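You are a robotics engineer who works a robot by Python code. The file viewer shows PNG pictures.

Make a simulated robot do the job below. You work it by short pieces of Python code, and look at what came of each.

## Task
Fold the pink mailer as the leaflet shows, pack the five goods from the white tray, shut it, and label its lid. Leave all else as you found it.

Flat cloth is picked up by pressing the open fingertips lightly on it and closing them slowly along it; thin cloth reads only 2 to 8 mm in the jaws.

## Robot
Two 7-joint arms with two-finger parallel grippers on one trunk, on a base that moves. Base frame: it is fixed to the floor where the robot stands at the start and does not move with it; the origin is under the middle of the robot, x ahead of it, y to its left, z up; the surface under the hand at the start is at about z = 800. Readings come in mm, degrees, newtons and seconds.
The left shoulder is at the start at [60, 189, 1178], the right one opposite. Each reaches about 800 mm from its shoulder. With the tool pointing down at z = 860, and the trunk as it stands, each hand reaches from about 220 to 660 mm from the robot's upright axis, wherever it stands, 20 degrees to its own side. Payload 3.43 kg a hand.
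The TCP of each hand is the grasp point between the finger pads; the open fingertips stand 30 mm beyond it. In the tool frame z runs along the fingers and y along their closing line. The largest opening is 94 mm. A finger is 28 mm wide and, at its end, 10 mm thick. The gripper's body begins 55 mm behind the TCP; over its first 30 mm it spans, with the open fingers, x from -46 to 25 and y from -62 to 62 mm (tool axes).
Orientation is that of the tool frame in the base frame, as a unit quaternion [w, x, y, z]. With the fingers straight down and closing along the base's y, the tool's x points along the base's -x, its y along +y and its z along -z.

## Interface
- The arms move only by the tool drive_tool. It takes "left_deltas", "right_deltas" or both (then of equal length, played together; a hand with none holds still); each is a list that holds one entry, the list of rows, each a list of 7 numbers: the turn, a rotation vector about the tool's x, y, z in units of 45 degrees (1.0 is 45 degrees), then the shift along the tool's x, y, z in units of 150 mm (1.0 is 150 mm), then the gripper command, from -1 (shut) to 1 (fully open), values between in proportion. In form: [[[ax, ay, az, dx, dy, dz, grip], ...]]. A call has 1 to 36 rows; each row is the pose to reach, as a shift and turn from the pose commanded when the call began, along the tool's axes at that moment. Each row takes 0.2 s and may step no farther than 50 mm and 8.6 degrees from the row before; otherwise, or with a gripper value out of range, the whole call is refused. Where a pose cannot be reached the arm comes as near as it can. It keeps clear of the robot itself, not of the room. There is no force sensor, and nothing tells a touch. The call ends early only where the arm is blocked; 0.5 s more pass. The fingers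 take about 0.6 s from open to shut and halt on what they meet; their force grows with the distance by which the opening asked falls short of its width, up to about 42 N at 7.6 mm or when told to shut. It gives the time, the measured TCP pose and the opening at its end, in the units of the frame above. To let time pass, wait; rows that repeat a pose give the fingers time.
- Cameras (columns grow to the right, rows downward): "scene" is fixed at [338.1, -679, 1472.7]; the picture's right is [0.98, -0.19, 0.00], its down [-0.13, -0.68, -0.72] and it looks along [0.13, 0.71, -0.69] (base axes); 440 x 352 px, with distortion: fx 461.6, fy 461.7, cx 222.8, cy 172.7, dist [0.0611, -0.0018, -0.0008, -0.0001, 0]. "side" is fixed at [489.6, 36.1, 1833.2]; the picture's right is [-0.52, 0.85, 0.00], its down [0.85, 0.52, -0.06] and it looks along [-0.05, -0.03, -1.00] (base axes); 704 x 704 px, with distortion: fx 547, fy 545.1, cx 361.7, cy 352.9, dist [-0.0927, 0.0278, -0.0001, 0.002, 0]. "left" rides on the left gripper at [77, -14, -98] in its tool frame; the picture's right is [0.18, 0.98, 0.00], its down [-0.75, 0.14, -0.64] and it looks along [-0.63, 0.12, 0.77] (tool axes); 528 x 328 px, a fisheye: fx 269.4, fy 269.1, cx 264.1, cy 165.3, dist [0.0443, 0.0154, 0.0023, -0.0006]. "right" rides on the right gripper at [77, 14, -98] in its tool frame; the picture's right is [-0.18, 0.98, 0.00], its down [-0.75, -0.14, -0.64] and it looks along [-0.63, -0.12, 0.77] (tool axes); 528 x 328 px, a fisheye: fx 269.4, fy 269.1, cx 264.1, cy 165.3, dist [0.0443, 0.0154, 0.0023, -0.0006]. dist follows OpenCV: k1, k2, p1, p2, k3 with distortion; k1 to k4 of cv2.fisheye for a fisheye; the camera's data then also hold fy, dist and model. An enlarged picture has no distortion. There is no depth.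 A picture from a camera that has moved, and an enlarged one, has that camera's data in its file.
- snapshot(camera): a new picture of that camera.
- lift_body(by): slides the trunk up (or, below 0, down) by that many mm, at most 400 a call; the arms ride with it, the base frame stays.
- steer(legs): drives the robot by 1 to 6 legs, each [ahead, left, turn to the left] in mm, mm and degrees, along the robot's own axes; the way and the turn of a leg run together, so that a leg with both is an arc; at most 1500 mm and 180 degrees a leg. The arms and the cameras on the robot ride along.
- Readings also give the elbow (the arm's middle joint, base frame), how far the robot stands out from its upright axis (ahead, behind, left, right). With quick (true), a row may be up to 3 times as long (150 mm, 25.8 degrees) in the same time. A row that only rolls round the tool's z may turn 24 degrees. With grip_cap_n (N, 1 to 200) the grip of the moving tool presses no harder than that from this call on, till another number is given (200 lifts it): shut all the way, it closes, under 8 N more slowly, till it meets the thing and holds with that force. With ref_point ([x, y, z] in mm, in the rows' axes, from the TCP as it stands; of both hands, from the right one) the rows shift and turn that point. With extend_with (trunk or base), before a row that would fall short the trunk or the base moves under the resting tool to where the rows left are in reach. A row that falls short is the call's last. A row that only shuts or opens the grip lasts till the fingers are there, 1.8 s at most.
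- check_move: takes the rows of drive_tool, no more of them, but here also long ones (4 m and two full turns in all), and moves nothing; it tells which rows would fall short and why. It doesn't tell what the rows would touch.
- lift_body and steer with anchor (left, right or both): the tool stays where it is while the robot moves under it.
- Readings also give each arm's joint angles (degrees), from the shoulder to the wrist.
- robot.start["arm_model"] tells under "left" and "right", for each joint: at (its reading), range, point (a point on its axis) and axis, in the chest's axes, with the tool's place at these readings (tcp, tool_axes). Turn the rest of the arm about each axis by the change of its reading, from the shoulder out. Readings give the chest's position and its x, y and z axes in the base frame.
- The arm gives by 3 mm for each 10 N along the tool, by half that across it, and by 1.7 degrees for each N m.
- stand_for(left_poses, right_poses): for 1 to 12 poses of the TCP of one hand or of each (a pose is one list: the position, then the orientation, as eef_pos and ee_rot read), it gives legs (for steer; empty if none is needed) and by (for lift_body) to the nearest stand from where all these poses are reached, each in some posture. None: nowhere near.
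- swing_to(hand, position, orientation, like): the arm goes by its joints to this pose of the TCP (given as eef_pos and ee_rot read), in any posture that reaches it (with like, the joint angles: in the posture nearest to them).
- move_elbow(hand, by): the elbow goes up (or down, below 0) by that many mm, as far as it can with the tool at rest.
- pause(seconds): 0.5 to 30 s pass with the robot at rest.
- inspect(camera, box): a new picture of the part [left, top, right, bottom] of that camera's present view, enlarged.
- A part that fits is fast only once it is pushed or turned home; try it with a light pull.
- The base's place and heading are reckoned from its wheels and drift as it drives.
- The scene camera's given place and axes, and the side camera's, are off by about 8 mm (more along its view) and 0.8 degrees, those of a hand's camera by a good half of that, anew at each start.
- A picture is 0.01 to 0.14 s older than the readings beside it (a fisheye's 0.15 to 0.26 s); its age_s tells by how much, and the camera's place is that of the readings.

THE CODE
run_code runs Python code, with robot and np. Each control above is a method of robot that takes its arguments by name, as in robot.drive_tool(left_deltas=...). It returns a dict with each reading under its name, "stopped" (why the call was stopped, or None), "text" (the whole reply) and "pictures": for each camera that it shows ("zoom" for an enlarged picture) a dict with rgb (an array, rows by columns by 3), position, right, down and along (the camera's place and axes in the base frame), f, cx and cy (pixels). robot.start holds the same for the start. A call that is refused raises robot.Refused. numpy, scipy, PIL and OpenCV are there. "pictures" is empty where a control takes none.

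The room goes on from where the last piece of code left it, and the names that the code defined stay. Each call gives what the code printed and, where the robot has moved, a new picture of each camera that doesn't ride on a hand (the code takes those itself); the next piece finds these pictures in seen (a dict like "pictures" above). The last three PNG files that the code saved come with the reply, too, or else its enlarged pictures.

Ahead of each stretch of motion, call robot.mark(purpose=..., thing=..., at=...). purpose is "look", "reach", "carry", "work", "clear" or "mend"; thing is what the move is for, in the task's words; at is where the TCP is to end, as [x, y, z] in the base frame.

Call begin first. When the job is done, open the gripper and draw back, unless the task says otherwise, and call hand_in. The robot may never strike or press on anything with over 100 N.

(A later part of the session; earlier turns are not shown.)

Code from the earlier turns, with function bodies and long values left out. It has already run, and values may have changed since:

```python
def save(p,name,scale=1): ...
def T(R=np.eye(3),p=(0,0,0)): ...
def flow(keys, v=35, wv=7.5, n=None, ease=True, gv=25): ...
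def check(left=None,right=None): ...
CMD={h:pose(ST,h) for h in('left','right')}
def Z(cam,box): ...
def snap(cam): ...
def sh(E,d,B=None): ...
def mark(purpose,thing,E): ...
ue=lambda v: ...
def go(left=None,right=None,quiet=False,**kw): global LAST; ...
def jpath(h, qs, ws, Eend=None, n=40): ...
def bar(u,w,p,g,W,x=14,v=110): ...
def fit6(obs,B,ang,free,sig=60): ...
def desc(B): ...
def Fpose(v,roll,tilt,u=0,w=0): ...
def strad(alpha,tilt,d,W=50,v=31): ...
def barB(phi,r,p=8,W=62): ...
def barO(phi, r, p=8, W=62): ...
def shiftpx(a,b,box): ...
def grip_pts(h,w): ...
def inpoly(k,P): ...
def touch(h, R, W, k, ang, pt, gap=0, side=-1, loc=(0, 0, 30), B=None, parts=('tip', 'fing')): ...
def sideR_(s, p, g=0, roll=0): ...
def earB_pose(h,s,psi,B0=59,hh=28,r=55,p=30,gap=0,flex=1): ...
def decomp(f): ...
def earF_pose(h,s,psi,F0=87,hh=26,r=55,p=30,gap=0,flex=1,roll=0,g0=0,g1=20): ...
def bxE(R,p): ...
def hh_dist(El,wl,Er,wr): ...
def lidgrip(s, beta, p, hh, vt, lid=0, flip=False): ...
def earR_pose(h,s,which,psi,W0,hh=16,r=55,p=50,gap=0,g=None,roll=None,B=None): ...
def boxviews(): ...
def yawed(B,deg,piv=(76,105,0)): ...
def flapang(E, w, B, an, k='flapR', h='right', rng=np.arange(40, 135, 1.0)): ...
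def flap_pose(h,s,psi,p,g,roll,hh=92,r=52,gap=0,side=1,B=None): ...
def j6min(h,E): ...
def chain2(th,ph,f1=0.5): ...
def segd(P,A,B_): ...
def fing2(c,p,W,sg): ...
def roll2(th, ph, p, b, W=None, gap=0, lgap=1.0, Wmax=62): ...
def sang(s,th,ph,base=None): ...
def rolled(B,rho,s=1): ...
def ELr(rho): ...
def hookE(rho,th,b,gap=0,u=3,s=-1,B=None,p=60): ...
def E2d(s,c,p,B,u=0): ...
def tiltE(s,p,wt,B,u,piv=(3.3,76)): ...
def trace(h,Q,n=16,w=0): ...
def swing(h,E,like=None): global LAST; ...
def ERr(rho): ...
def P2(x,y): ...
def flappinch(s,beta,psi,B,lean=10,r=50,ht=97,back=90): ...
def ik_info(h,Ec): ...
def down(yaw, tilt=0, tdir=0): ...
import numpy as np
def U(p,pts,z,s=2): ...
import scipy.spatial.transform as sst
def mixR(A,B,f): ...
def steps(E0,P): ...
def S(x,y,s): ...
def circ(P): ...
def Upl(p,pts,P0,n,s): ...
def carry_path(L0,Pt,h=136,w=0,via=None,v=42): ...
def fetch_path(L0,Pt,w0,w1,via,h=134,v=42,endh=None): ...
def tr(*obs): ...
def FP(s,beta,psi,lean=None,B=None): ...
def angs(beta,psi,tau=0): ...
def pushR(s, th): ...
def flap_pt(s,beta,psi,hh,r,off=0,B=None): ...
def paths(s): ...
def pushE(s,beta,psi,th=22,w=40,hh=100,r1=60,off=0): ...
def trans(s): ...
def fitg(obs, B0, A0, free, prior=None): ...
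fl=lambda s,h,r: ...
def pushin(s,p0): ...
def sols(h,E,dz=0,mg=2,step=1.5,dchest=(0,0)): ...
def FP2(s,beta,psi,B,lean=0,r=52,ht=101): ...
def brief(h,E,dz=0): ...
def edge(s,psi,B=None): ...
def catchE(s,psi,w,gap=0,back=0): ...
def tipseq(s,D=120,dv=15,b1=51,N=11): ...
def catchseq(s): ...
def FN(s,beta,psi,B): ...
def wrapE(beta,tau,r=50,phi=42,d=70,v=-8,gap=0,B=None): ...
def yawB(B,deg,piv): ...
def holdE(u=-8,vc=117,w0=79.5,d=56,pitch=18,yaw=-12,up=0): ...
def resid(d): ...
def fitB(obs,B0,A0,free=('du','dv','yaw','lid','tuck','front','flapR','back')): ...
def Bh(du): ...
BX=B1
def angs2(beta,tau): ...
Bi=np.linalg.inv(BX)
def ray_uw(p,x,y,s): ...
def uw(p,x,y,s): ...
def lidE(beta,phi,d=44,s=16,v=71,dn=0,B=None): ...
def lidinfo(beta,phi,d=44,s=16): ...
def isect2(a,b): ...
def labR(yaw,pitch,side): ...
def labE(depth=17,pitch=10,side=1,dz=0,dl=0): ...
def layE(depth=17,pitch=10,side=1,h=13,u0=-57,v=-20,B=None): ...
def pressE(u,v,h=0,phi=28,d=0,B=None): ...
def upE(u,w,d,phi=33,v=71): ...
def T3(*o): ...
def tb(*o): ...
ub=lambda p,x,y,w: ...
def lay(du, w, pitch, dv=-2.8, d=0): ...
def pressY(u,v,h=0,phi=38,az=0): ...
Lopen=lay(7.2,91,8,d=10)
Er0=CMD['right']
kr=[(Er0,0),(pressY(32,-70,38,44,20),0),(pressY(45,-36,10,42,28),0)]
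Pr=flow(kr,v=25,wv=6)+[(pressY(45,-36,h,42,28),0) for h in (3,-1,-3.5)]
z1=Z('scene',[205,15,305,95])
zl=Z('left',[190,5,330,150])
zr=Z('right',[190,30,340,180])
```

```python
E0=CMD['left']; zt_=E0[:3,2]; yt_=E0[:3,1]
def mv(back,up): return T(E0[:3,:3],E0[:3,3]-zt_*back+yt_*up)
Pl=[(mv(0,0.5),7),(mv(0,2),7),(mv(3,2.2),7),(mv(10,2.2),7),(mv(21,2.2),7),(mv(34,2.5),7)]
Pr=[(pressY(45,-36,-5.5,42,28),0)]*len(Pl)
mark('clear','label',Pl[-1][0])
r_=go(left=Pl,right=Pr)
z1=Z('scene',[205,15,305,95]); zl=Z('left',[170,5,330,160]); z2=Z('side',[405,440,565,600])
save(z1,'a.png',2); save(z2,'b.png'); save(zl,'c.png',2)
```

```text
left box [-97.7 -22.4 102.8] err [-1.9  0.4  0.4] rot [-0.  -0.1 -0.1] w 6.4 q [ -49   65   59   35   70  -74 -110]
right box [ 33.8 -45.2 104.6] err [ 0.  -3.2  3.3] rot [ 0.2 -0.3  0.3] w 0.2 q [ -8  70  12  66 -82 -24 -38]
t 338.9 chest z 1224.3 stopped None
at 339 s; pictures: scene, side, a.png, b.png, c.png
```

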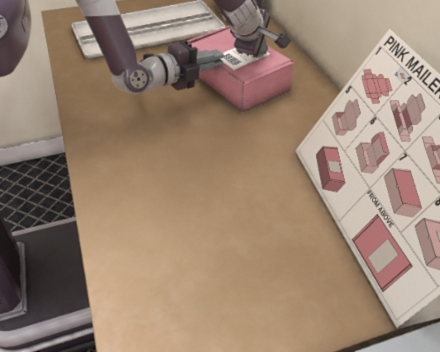

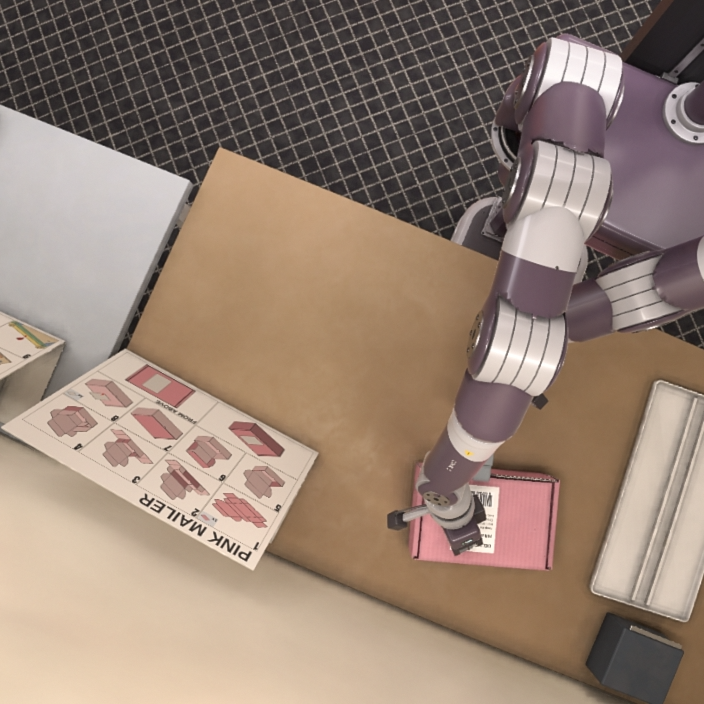

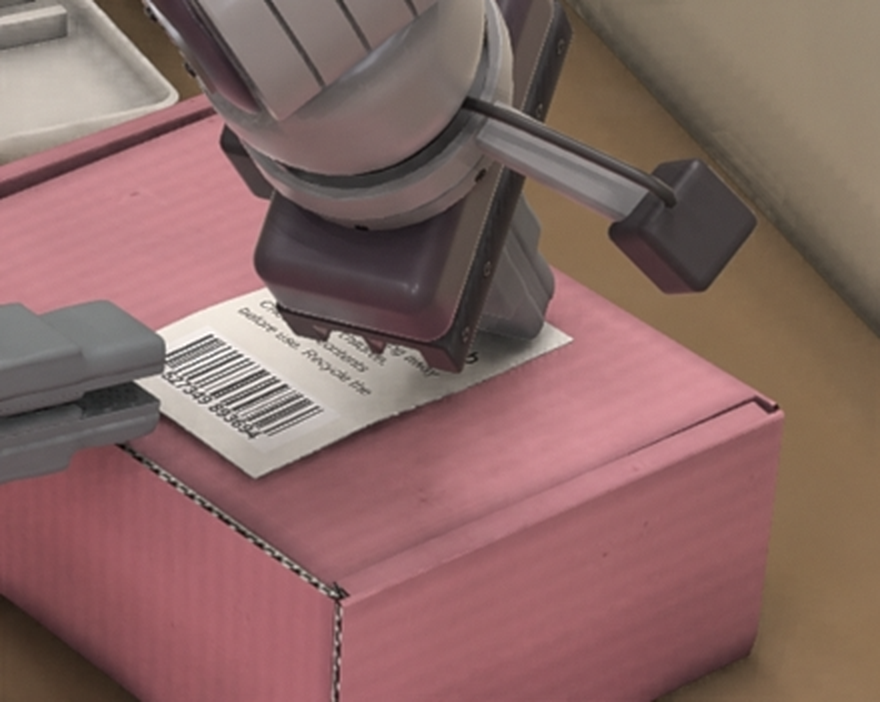

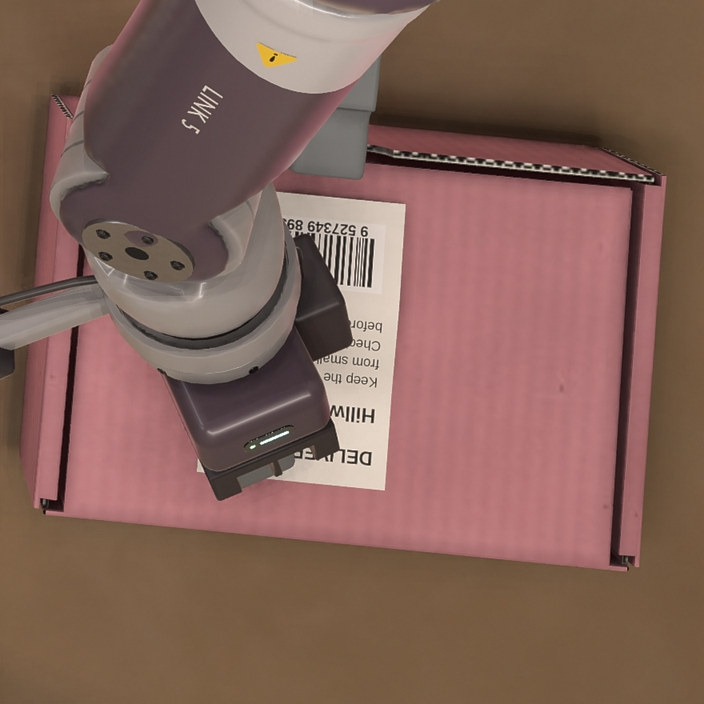

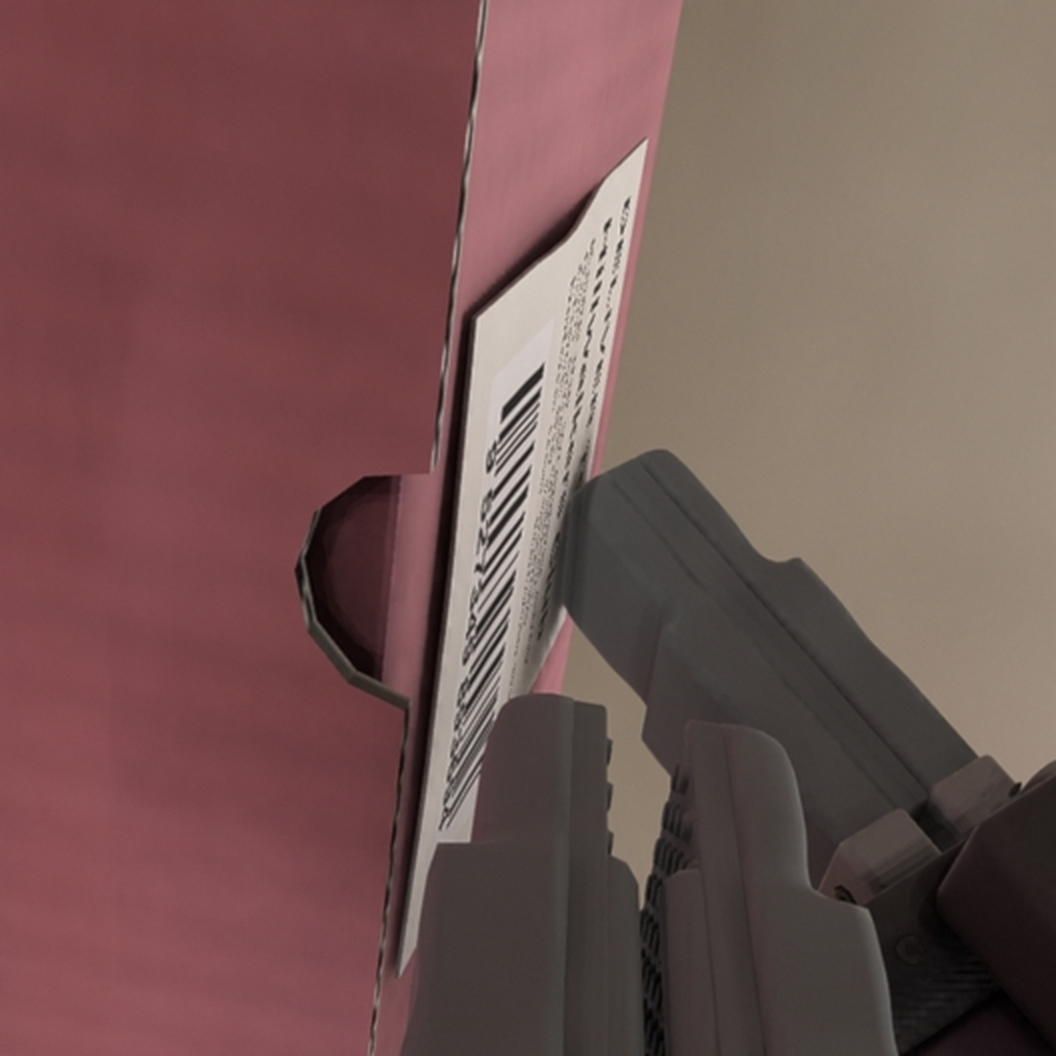

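```python
E0=CMD['left']
Epark=BX@T(labR(-12,14,1),(-75,215,165))
kl=[(E0,7),(sh(E0,(-8,18,14)),12),(T(mixR(E0[:3,:3],Epark[:3,:3],0.5),(BX@np.array([-95,120,150,1]))[:3]),55),(Epark,94)]
Pl=flow(kl,v=36,wv=6)
hc=lambda u: -5.5-(45-u)*0.036
def stroke(v,u0=50,u1=-49,n=5): return [(pressY(u,v,hc(u),42,28),0) for u in np.linspace(u0,u1,n+1)[1:]]
Pr=[(pressY(45,-36,-5.5,42,28),0),(pressY(43,-38,hc(43),42,28),0),(pressY(34,-41,hc(34),42,28),0)]+[(pressY(u,-42,hc(u),42,28),0) for u in (20,4,-12,-28,-41,-49)]
n=max(len(Pl),len(Pr)); Pl=Pl+[Pl[-1]]*(n-len(Pl)); Pr=Pr+[Pr[-1]]*(n-len(Pr))
print(steps(E0,Pl)); print([hh_dist(a[0],a[1],b[0],0)[0] for a,b in zip(Pl,Pr)])
print([brief('left',p[0]) for p in Pl[::2]]); print([brief('right',p[0]) for p in Pr[::2]])
print([np.round((Bi@p[0])[:3,3]).tolist()+[round(p[1])] for p in Pl])
check(left=Pl,right=Pr)
```

```text
[(22.0, 0.0), (33.0, 1.7), (37.0, 1.9), (38.0, 1.9), (36.0, 2.1), (36.0, 2.5), (36.0, 2.5), (15.0, 1.0), (0.0, 0.0)]
[np.float64(33.1), np.float64(50.5), np.float64(77.7), np.float64(103.5), np.float64(134.3), np.float64(169.6), np.float64(198.4), np.float64(208.7), np.float64(207.1)]
['p10[66 -80 -92]>p37[72 -71 -118]', 'p-3[55 -86 -81]>p22[59 -72 -103]', 'p-16[39 -97 -74]>p9[40 -77 -91]', 'p-24[15 -106 -81]>p3[15 -80 -88]', 'p-25[9 -108 -84]>p3[9 -80 -89]']
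['p39[-80 -23 -39]>p57[-118 -27 2]', 'p36[-74 -24 -46]>p57[-118 -27 1]', 'p30[-64 -27 -59]>p55[-116 -27 -1]', 'p22[-53 -31 -71]>p52[-110 -26 -8]', 'p19[-50 -33 -76]>p46[-99 -25 -21]']
[[-103.0, -7.0, 115.0, 11], [-106.0, 24.0, 128.0, 23], [-104.0, 59.0, 138.0, 35], [-99.0, 96.0, 145.0, 47], [-93.0, 131.0, 152.0, 60], [-87.0, 166.0, 158.0, 74], [-79.0, 201.0, 163.0, 88], [-75.0, 215.0, 165.0, 94], [-75.0, 215.0, 165.0, 94]]
9 rows: every row is in reach
at 339 s; pictures: scene, side
```

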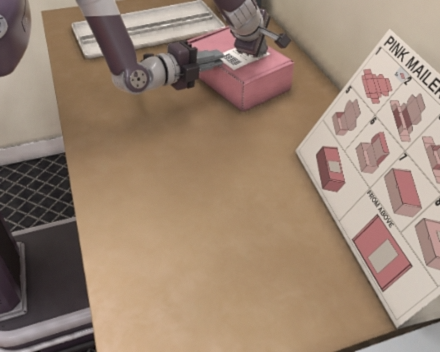

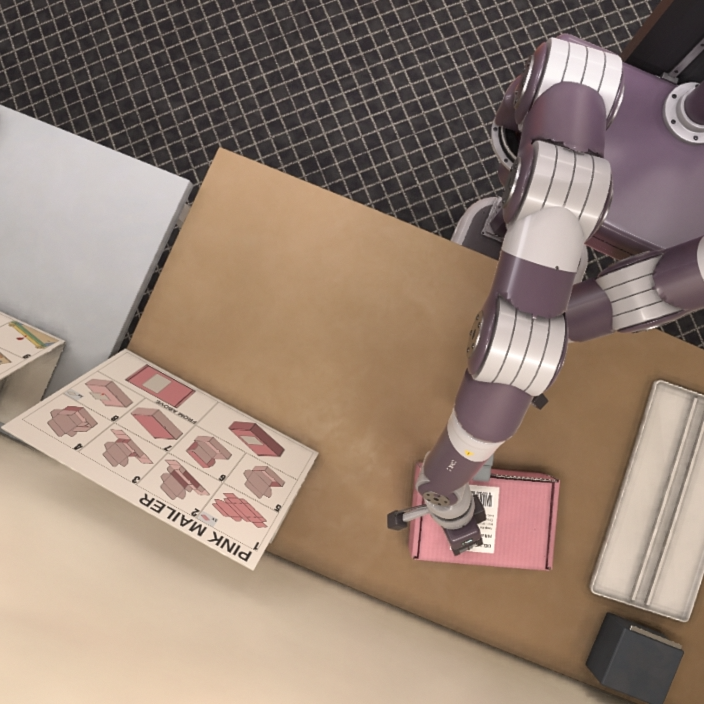

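```python
Pl=Pl[:8]
Pr=[(pressY(u,v,hc(u),42,28),0) for u,v in [(45,-36),(45,-36),(45,-36),(44,-37),(42,-38),(39,-39.5),(36,-40.5),(33,-41)]]
mark('work','label',Pr[-1][0])
r_=go(left=Pl,right=Pr)
z1=Z('scene',[205,15,305,95]); z2=Z('side',[405,440,565,600]); zr=Z('right',[190,30,400,220])
save(z1,'a.png',2); save(z2,'b.png'); save(zr,'c.png',2)
```

```text
left box [-75.8 214.4 165.4] err [-0.8 -0.6  0.4] rot [ 0.  -0.1 -0. ] w 94.3 q [ -5  18  94  72  10 -80 -89]
right box [ 24.3 -47.2 105. ] err [ 2.4 -0.3  4.1] rot [ 0.1 -0.5  0.3] w 0.2 q [ -7  67  17  65 -79 -25 -42]
t 341.5 chest z 1228.6 stopped None
at 342 s; pictures: scene, side, a.png, b.png, c.png
```

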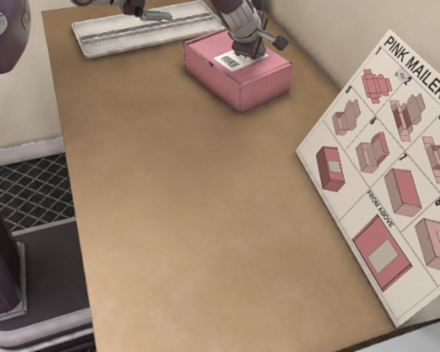

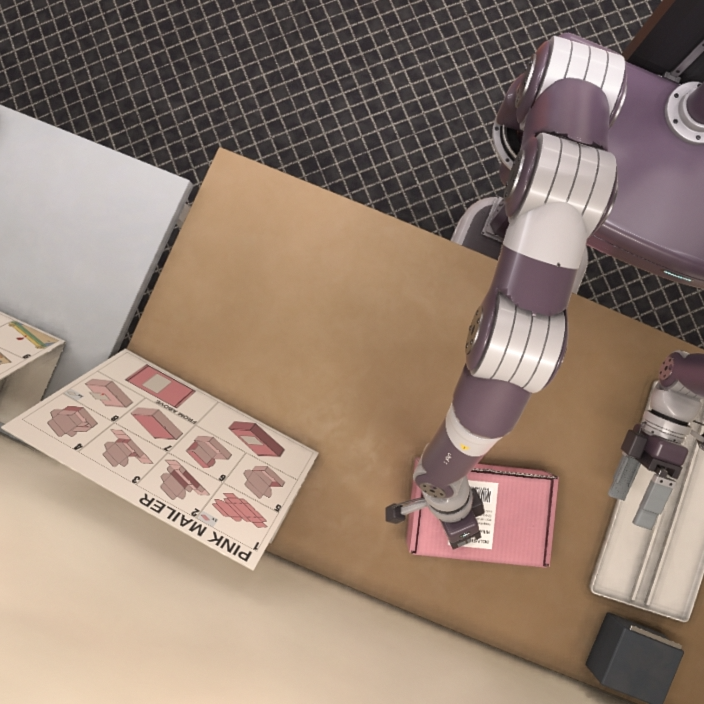

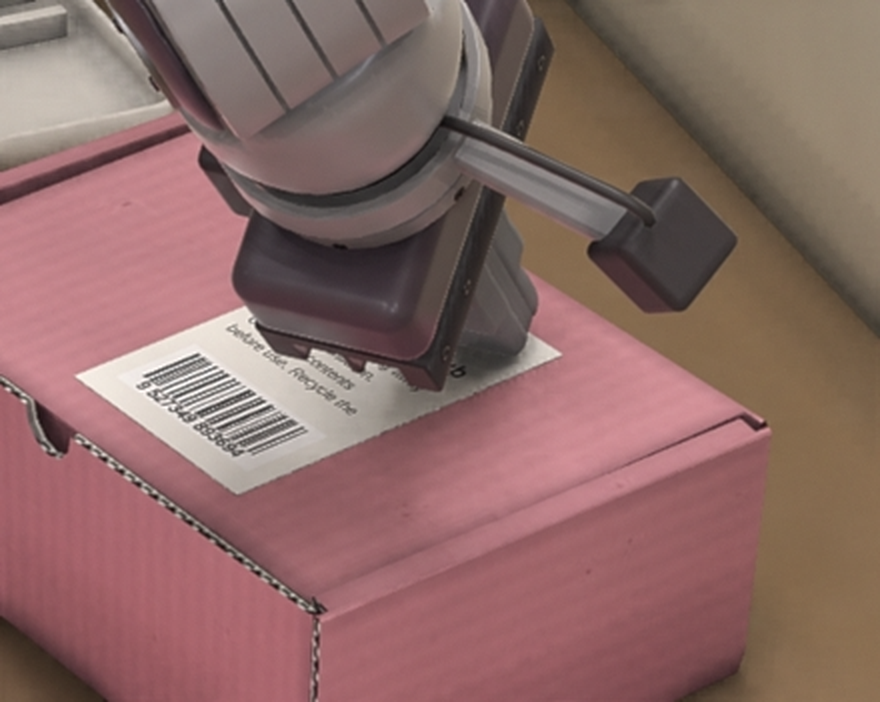

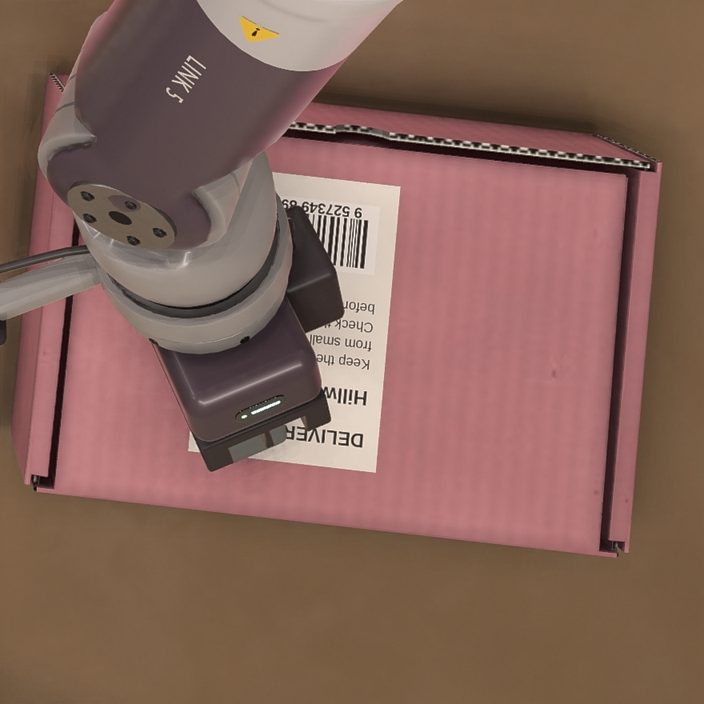

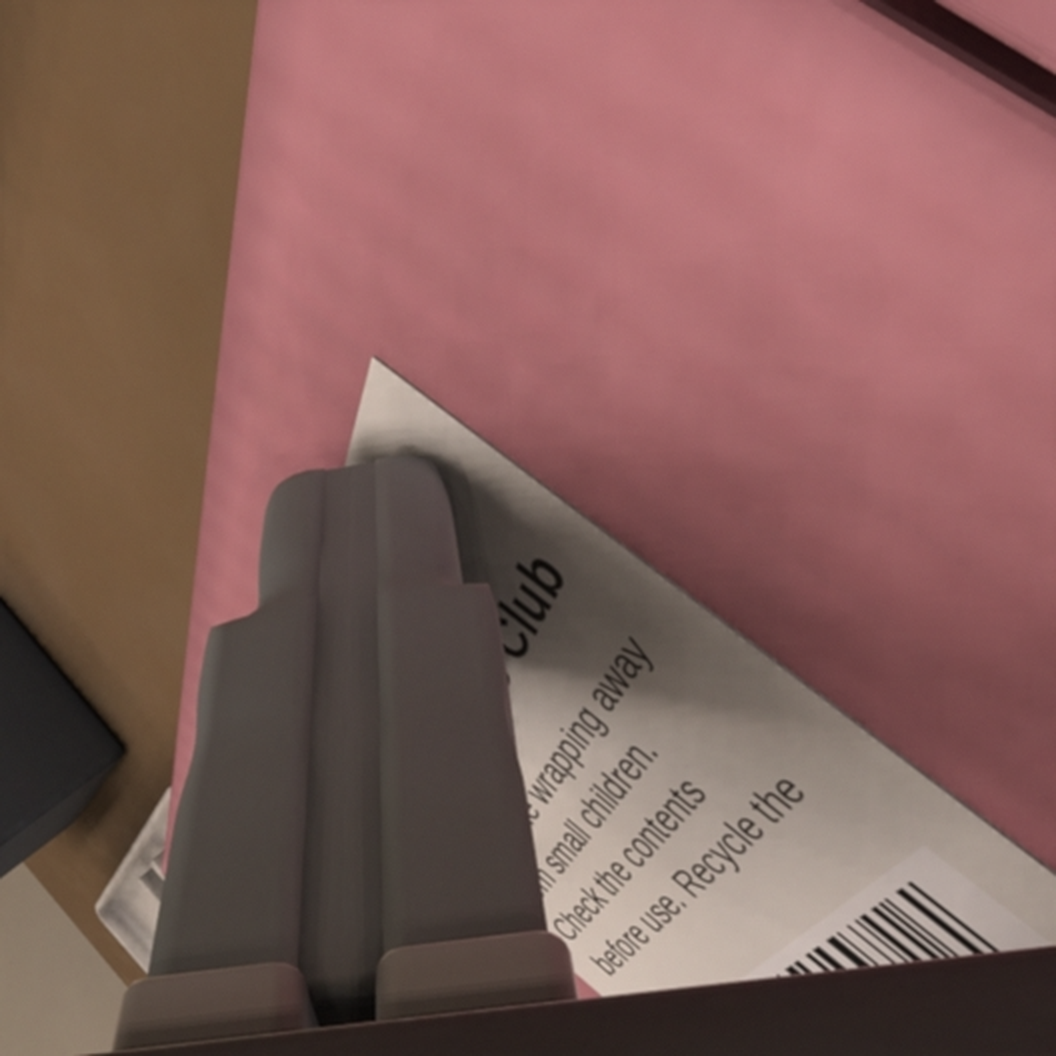

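```python
new=np.array([ub(z2,x,y,w)[:2] for x,y,w in [(626,175,75),(599,549,78),(55,492,78)]])
old=np.array([[-71.8,109.0],[78.3,110.1],[78.6,-109.6]])
a,b=old-old.mean(0),new-new.mean(0)
th=np.arctan2((a[:,0]*b[:,1]-a[:,1]*b[:,0]).sum(),(a*b).sum()); R2=np.array([[np.cos(th),-np.sin(th)],[np.sin(th),np.cos(th)]])
t2=new.mean(0)-R2@old.mean(0); print(np.degrees(th),t2)
BX=BX@T(sst.Rotation.from_euler('z',th).as_matrix(),(t2[0],t2[1],0)); Bi=np.linalg.inv(BX)
print('label',ub(z2,376,472,78),ub(z2,188,451,78),ub(z2,400,186,76))
AZ=28-np.degrees(th)
cur=(Bi@CMD['right']@np.array([0,10,30,1]))[:3]; print(np.round(cur,1))
hc=lambda u: -5.3-(45-u)*0.03
dabs=[(47,3),(24,-19),(1,3),(1,-40),(-22,-19),(-45,-40),(-45,3)]
Pr=[(pressY(cur[0]+1,cur[1],hc(cur[0])+9,42,AZ),0)]; prev=cur[:2]
for u,v in dabs:
    Pr+=[(pressY(u,v,hc(u)+10,42,AZ),0),(pressY(u,v,hc(u),42,AZ),0),(pressY(u,v,hc(u),42,AZ),0),(pressY(u,v,hc(u)+9,42,AZ),0)]
print(len(Pr),steps(CMD['right'],Pr))
print([brief('right',pressY(u,v,0,42,AZ)) for u,v in dabs])
```

```text
-0.8301957017862782 [-6.63 -3.45]
label [56.9 18.1 77.9] [ 56.8 -57.8  77.8] [-56.9  17.9  76. ]
[ 40.2 -37.   71.9]
29 [(10.0, 0.0), (40.0, 0.0), (10.0, 0.0), (0.0, 0.0), (9.0, 0.0), (32.0, 0.0), (10.0, 0.0), (0.0, 0.0), (9.0, 0.0), (32.0, 0.0), (10.0, 0.0), (0.0, 0.0), (9.0, 0.0), (43.0, 0.0), (10.0, 0.0), (0.0, 0.0), (9.0, 0.0), (31.0, 0.0), (10.0, 0.0), (0.0, 0.0), (9.0, 0.0), (31.0, 0.0), (10.0, 0.0), (0.0, 0.0), (9.0, 0.0), (43.0, 0.0), (10.0, 0.0), (0.0, 0.0), (9.0, 0.0)]
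['p37[-72 -22 -44]>p57[-119 -24 5]', 'p31[-63 -25 -57]>p57[-118 -26 3]', 'p27[-52 -27 -66]>p54[-113 -23 -1]', 'p28[-62 -28 -61]>p54[-113 -27 -5]', 'p22[-50 -30 -72]>p51[-107 -24 -10]', 'p19[-51 -33 -76]>p46[-99 -25 -21]', 'p18[-42 -33 -79]>p43[-88 -21 -28]']
at 342 s; pictures: none, as the robot has not moved
```

```python
def dabrows(prev,pts):
    P=[(pressY(prev[0],prev[1],hc(prev[0])+9,42,AZ),0)]
    for i,(u,v) in enumerate(pts):
        m=0.25*np.array(prev)+0.75*np.array([u,v])
        P+=[(pressY(m[0],m[1],hc(m[0])+12,42,AZ),0),(pressY(u,v,hc(u)+8,42,AZ),0),(pressY(u,v,hc(u),42,AZ),0),(pressY(u,v,hc(u),42,AZ),0)]
        if i<len(pts)-1: P+=[(pressY(u,v,hc(u)+9,42,AZ),0)]
        prev=(u,v)
    return P
Pr=dabrows((cur[0]+1.5,cur[1]),dabs[:3])
mark('work','label',Pr[-1][0])
r_=go(right=Pr)
z1=Z('scene',[200,15,300,95]); z2=Z('side',[400,435,560,595])
save(z1,'a.png',2); save(z2,'b.png')
```

```text
left box [-72.1 216.9 165.4] err [-0.6 -0.5  0.4] rot [ 0.  -0.1 -0. ] w 94.3 q [ -5  19  94  72  10 -80 -89]
right box [ -9.5  -4.3 103.6] err [ 0.6 -1.2  3.4] rot [ 0.  -0.4  0.2] w 0.2 q [-12  56  32  69 -59 -26 -60]
t 344.7 chest z 1228.8 stopped None
at 345 s; pictures: scene, side, a.png, b.png
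```

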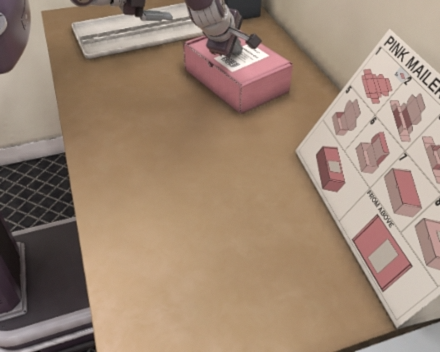

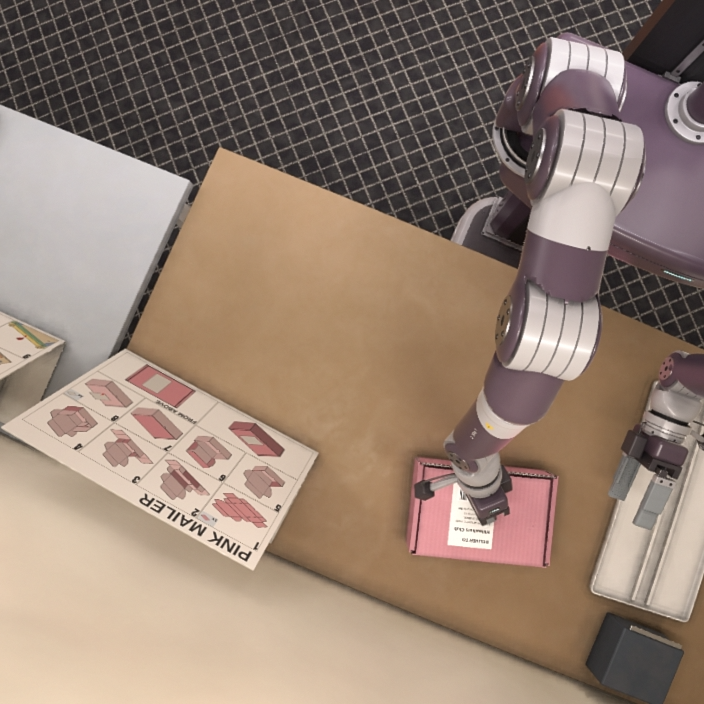

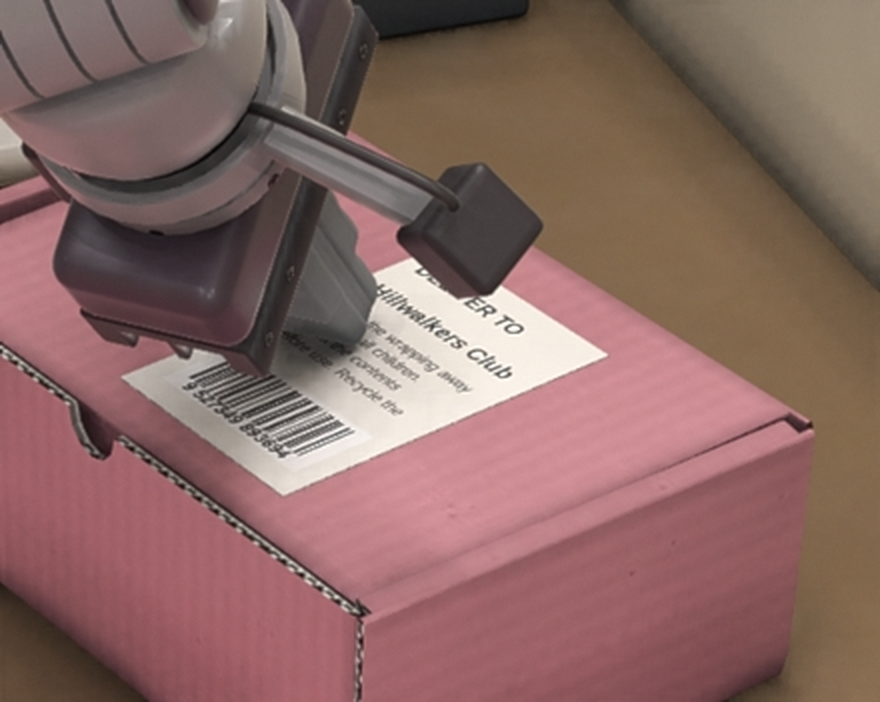

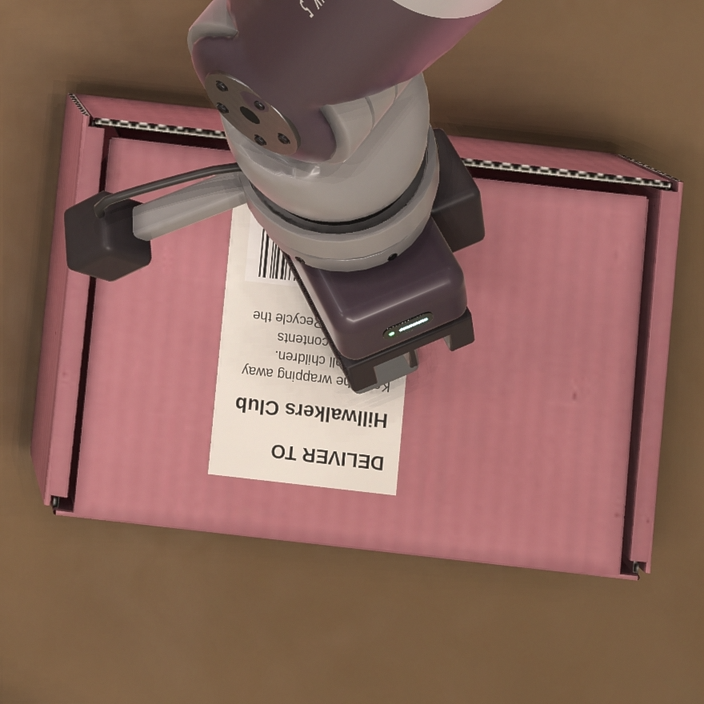

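```python
Pr=dabrows(dabs[2],dabs[3:])
mark('work','label',Pr[-1][0])
r_=go(right=Pr)
z1=Z('scene',[200,15,300,95]); zr=Z('right',[170,0,400,220])
save(z1,'a.png',2); save(zr,'b.png',2)
```

```text
left box [-72.5 217.1 165.5] err [-0.9 -0.4  0.5] rot [ 0.  -0.1 -0. ] w 94.3 q [ -5  19  94  72  10 -80 -89]
right box [-54.4  -3.4 103.2] err [ 1.7 -0.3  4.4] rot [ 0.1 -0.3  0.2] w 0.2 q [-11  47  42  75 -49 -30 -72]
t 349.0 chest z 1228.5 stopped None
at 349 s; pictures: scene, side, a.png, b.png
```

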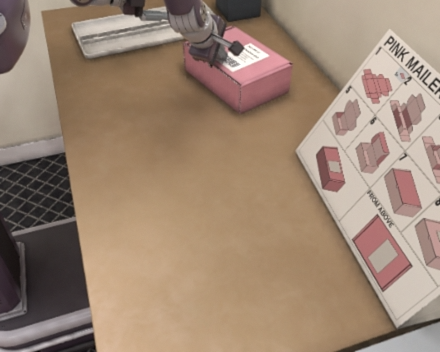

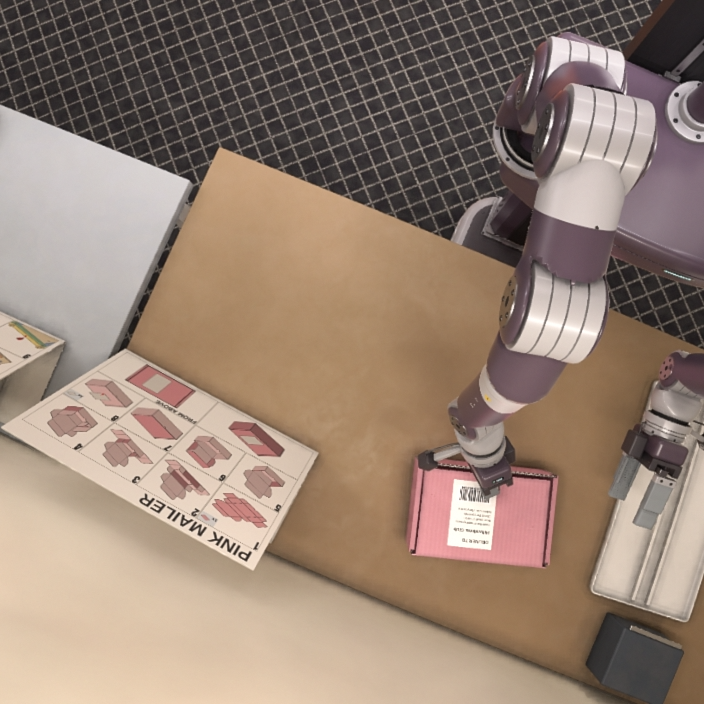

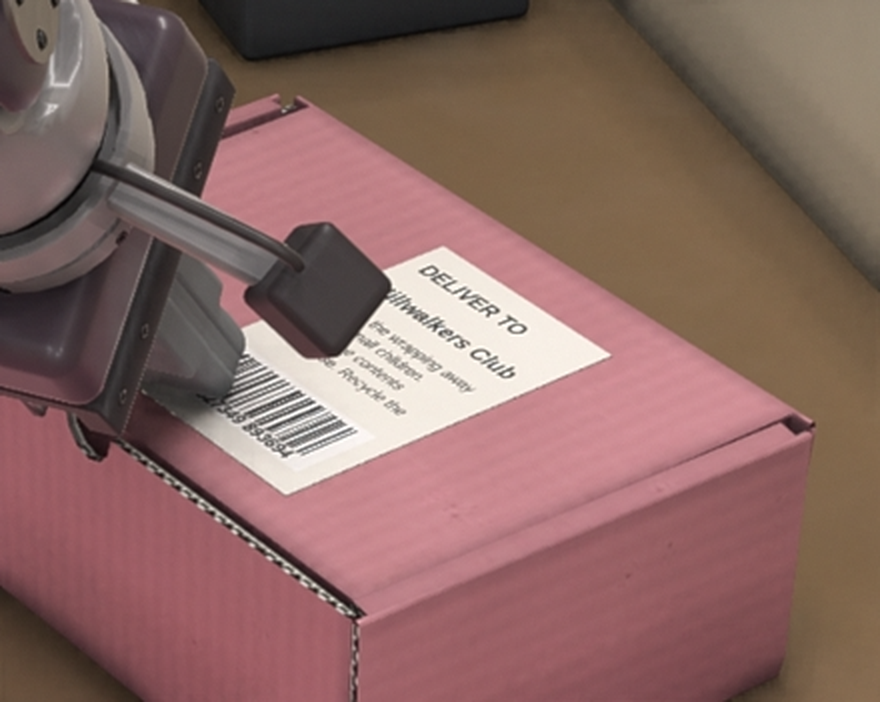

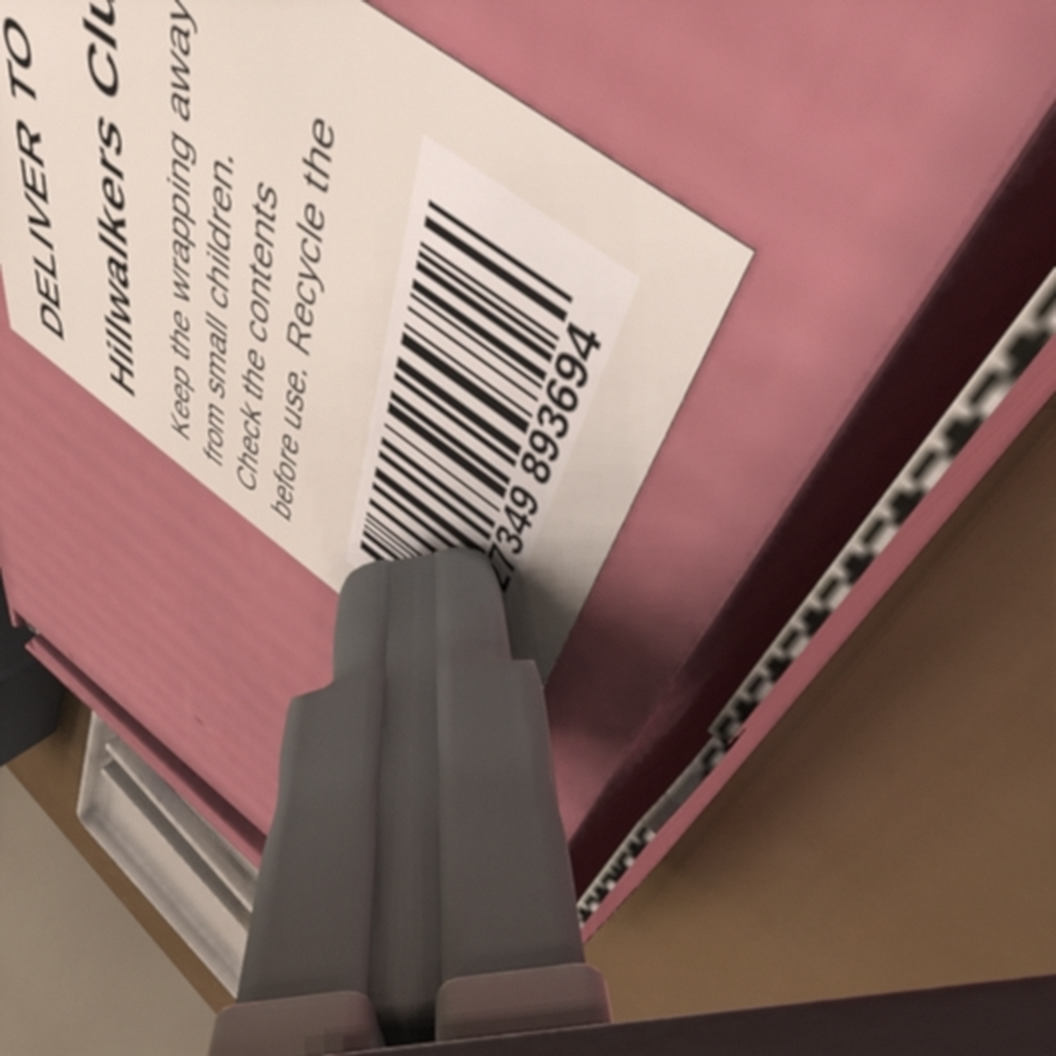

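```python
Er0=CMD['right']
Eend=pressY(-110,-150,110,46,15)
kr=[(Er0,0),(sh(Er0,(0,0,16)),0),(sh(T(mixR(Er0[:3,:3],Eend[:3,:3],0.3),Er0[:3,3]),(-18,-35,62)),30),(Eend,94)]
Pr=flow(kr,v=34,wv=6)
print(steps(Er0,Pr),[round(p[1]) for p in Pr]); print([brief('right',p[0]) for p in Pr[::2]])
print([np.round((Bi@p[0]@np.array([0,p[1]/2+10,30,1]))[:3]).tolist() for p in Pr])
mark('clear','label',Pr[-1][0])
r_=go(right=Pr)
z1=Z('scene',[170,10,310,122]); z2=Z('side',[395,430,570,605]); pr=snap('right'); pl=snap('left')
save(z1,'a.png',2); save(z2,'b.png'); save(pr,'c.png',2)
```

```text
[(18.0, 0.2), (30.0, 2.2), (32.0, 2.2), (29.0, 2.2), (30.0, 2.2), (31.0, 2.2), (32.0, 2.2), (13.0, 0.9)] [1, 16, 31, 46, 60, 74, 88, 94]
['p18[-41 -33 -79]>p45[-91 -21 -24]', 'p18[-42 -34 -79]>p42[-82 -22 -35]', 'p16[-43 -37 -81]>p42[-82 -25 -37]', 'p16[-48 -39 -80]>p43[-87 -28 -35]']
[[-45.0, 3.0, 88.0], [-57.0, -14.0, 108.0], [-73.0, -39.0, 123.0], [-88.0, -63.0, 134.0], [-103.0, -89.0, 144.0], [-118.0, -116.0, 151.0], [-135.0, -146.0, 154.0], [-142.0, -158.0, 154.0]]
left box [-70.8 216.6 164.8] err [ 0.7 -0.9 -0.2] rot [ 0.  -0.1 -0. ] w 94.3 q [ -5  19  94  72  10 -80 -89]
right box [-124.8 -155.   216.6] err [-0.6 -1.2  0.8] rot [0.2 0.1 0.2] w 94.0 q [ 12  22  43  97 -60 -35 -69]
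t 351.3 chest z 1228.9 stopped None
at 351 s; pictures: scene, side, a.png, b.png, c.png
```

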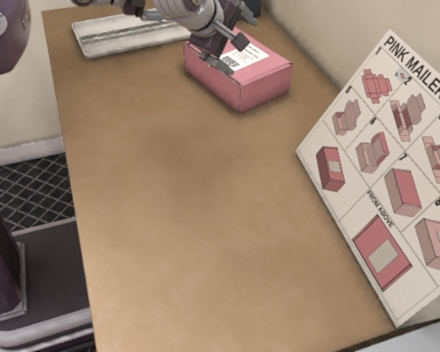

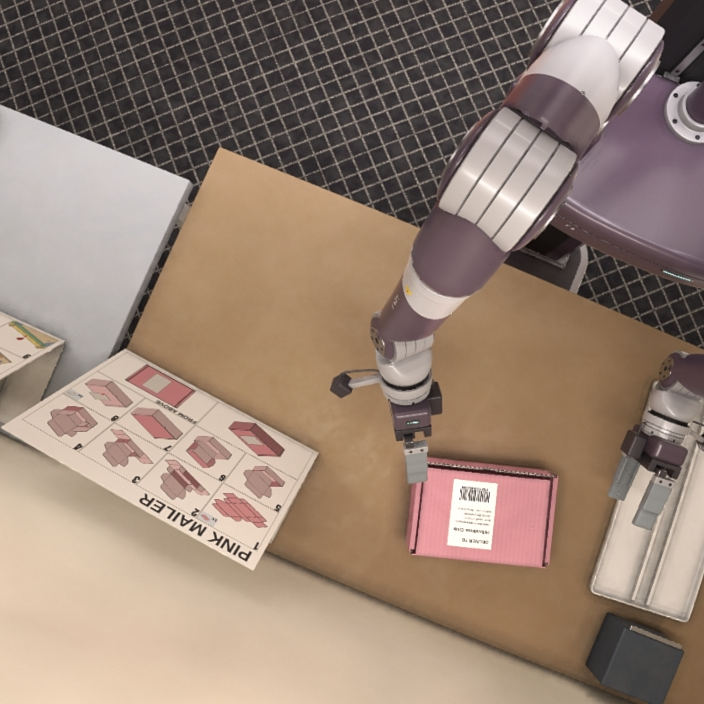

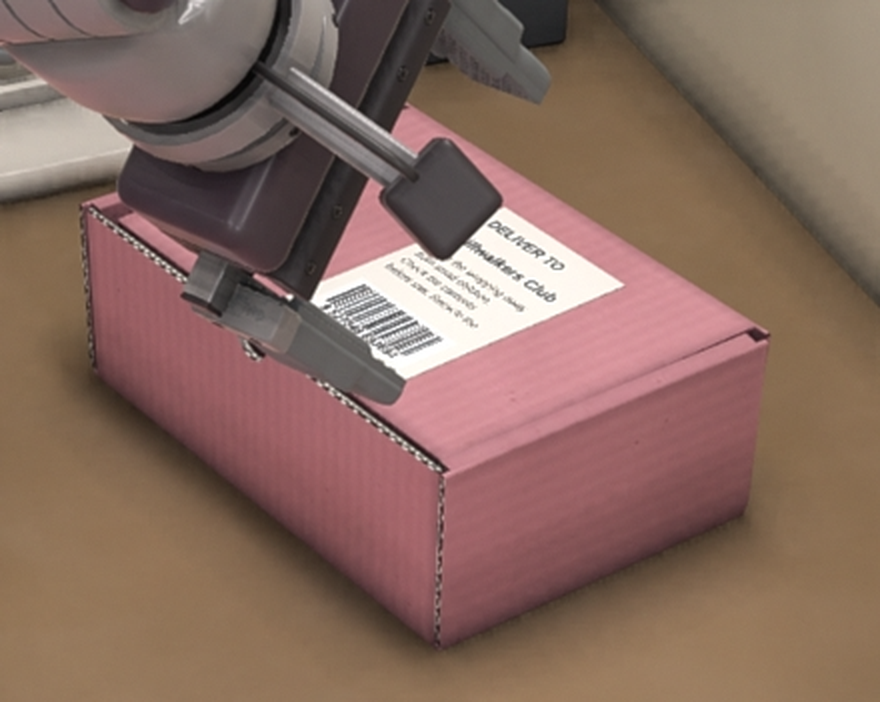

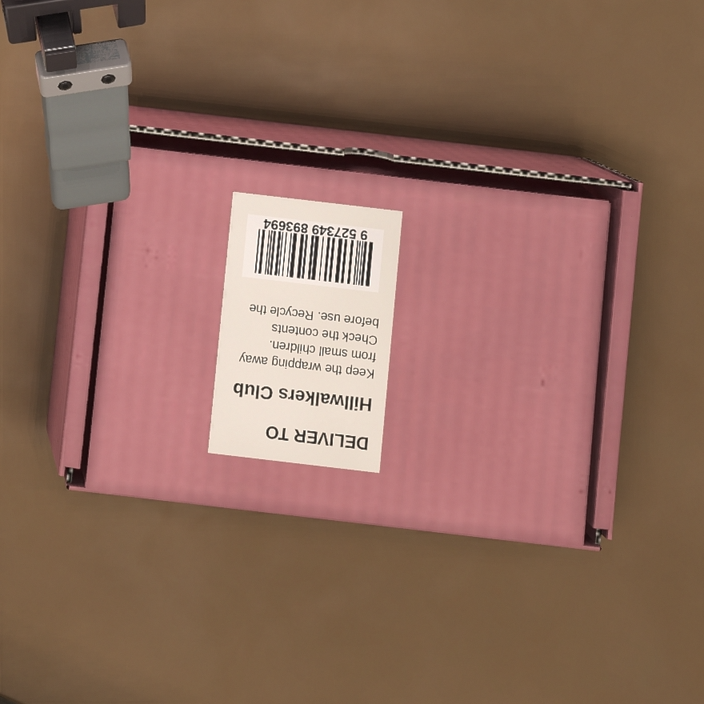

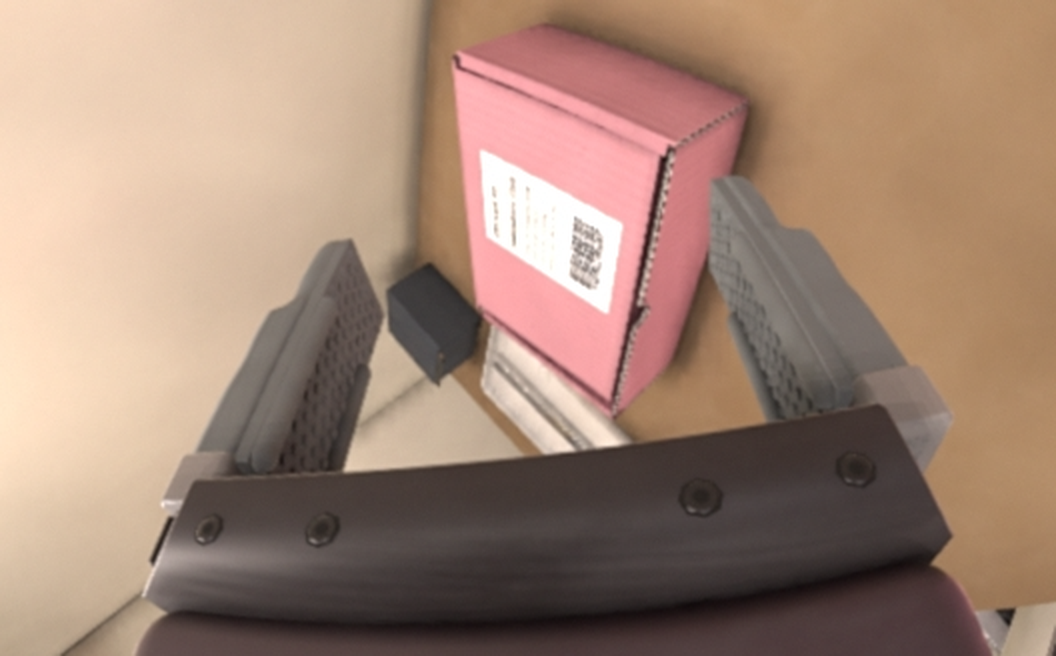

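```python
print('label',[ub(z2,x,y,w) for x,y,w in [(402,211,75.5),(233,192,75.5),(208,453,77.5),(380,473,77.5)]])
print('lid',[ub(z2,x,y,w) for x,y,w in [(609,201,74.5),(584,547,78),(85,491,78)]],'front top',ub(z2,620,185,77),ub(z2,200,136,77),'side ends',ub(z2,643,184,79),ub(z2,613,538,79))
from PIL import Image
s0=robot.start['pictures']['side']; s1=snap('side'); c0=robot.start['pictures']['scene']; c1=snap('scene')
Image.fromarray(np.hstack([s0['rgb'],s1['rgb']]).astype(np.uint8)).save('a.png')
Image.fromarray(np.hstack([c0['rgb'],c1['rgb']]).astype(np.uint8)).resize((1760,704),Image.LANCZOS).save('b.png')
save(pl,'c.png',2)
```

```text
label [array([-55.8,  16.8,  75.5]), array([-56.1, -58.5,  75.4]), array([ 57.7, -58.9,  77.3]), array([58.2, 17.1, 77.4])]
lid [array([-69.9, 108.2,  74.7]), array([ 80.1, 108.8,  78.1]), array([  79.6, -111.1,   77.7])] front top [-77.7 111.5  77.2] [-79.2 -75.8  76.9] side ends [-79.5 120.9  79.2] [ 74.6 120.8  79.1]
at 351 s; pictures: a.png, b.png, c.png
```

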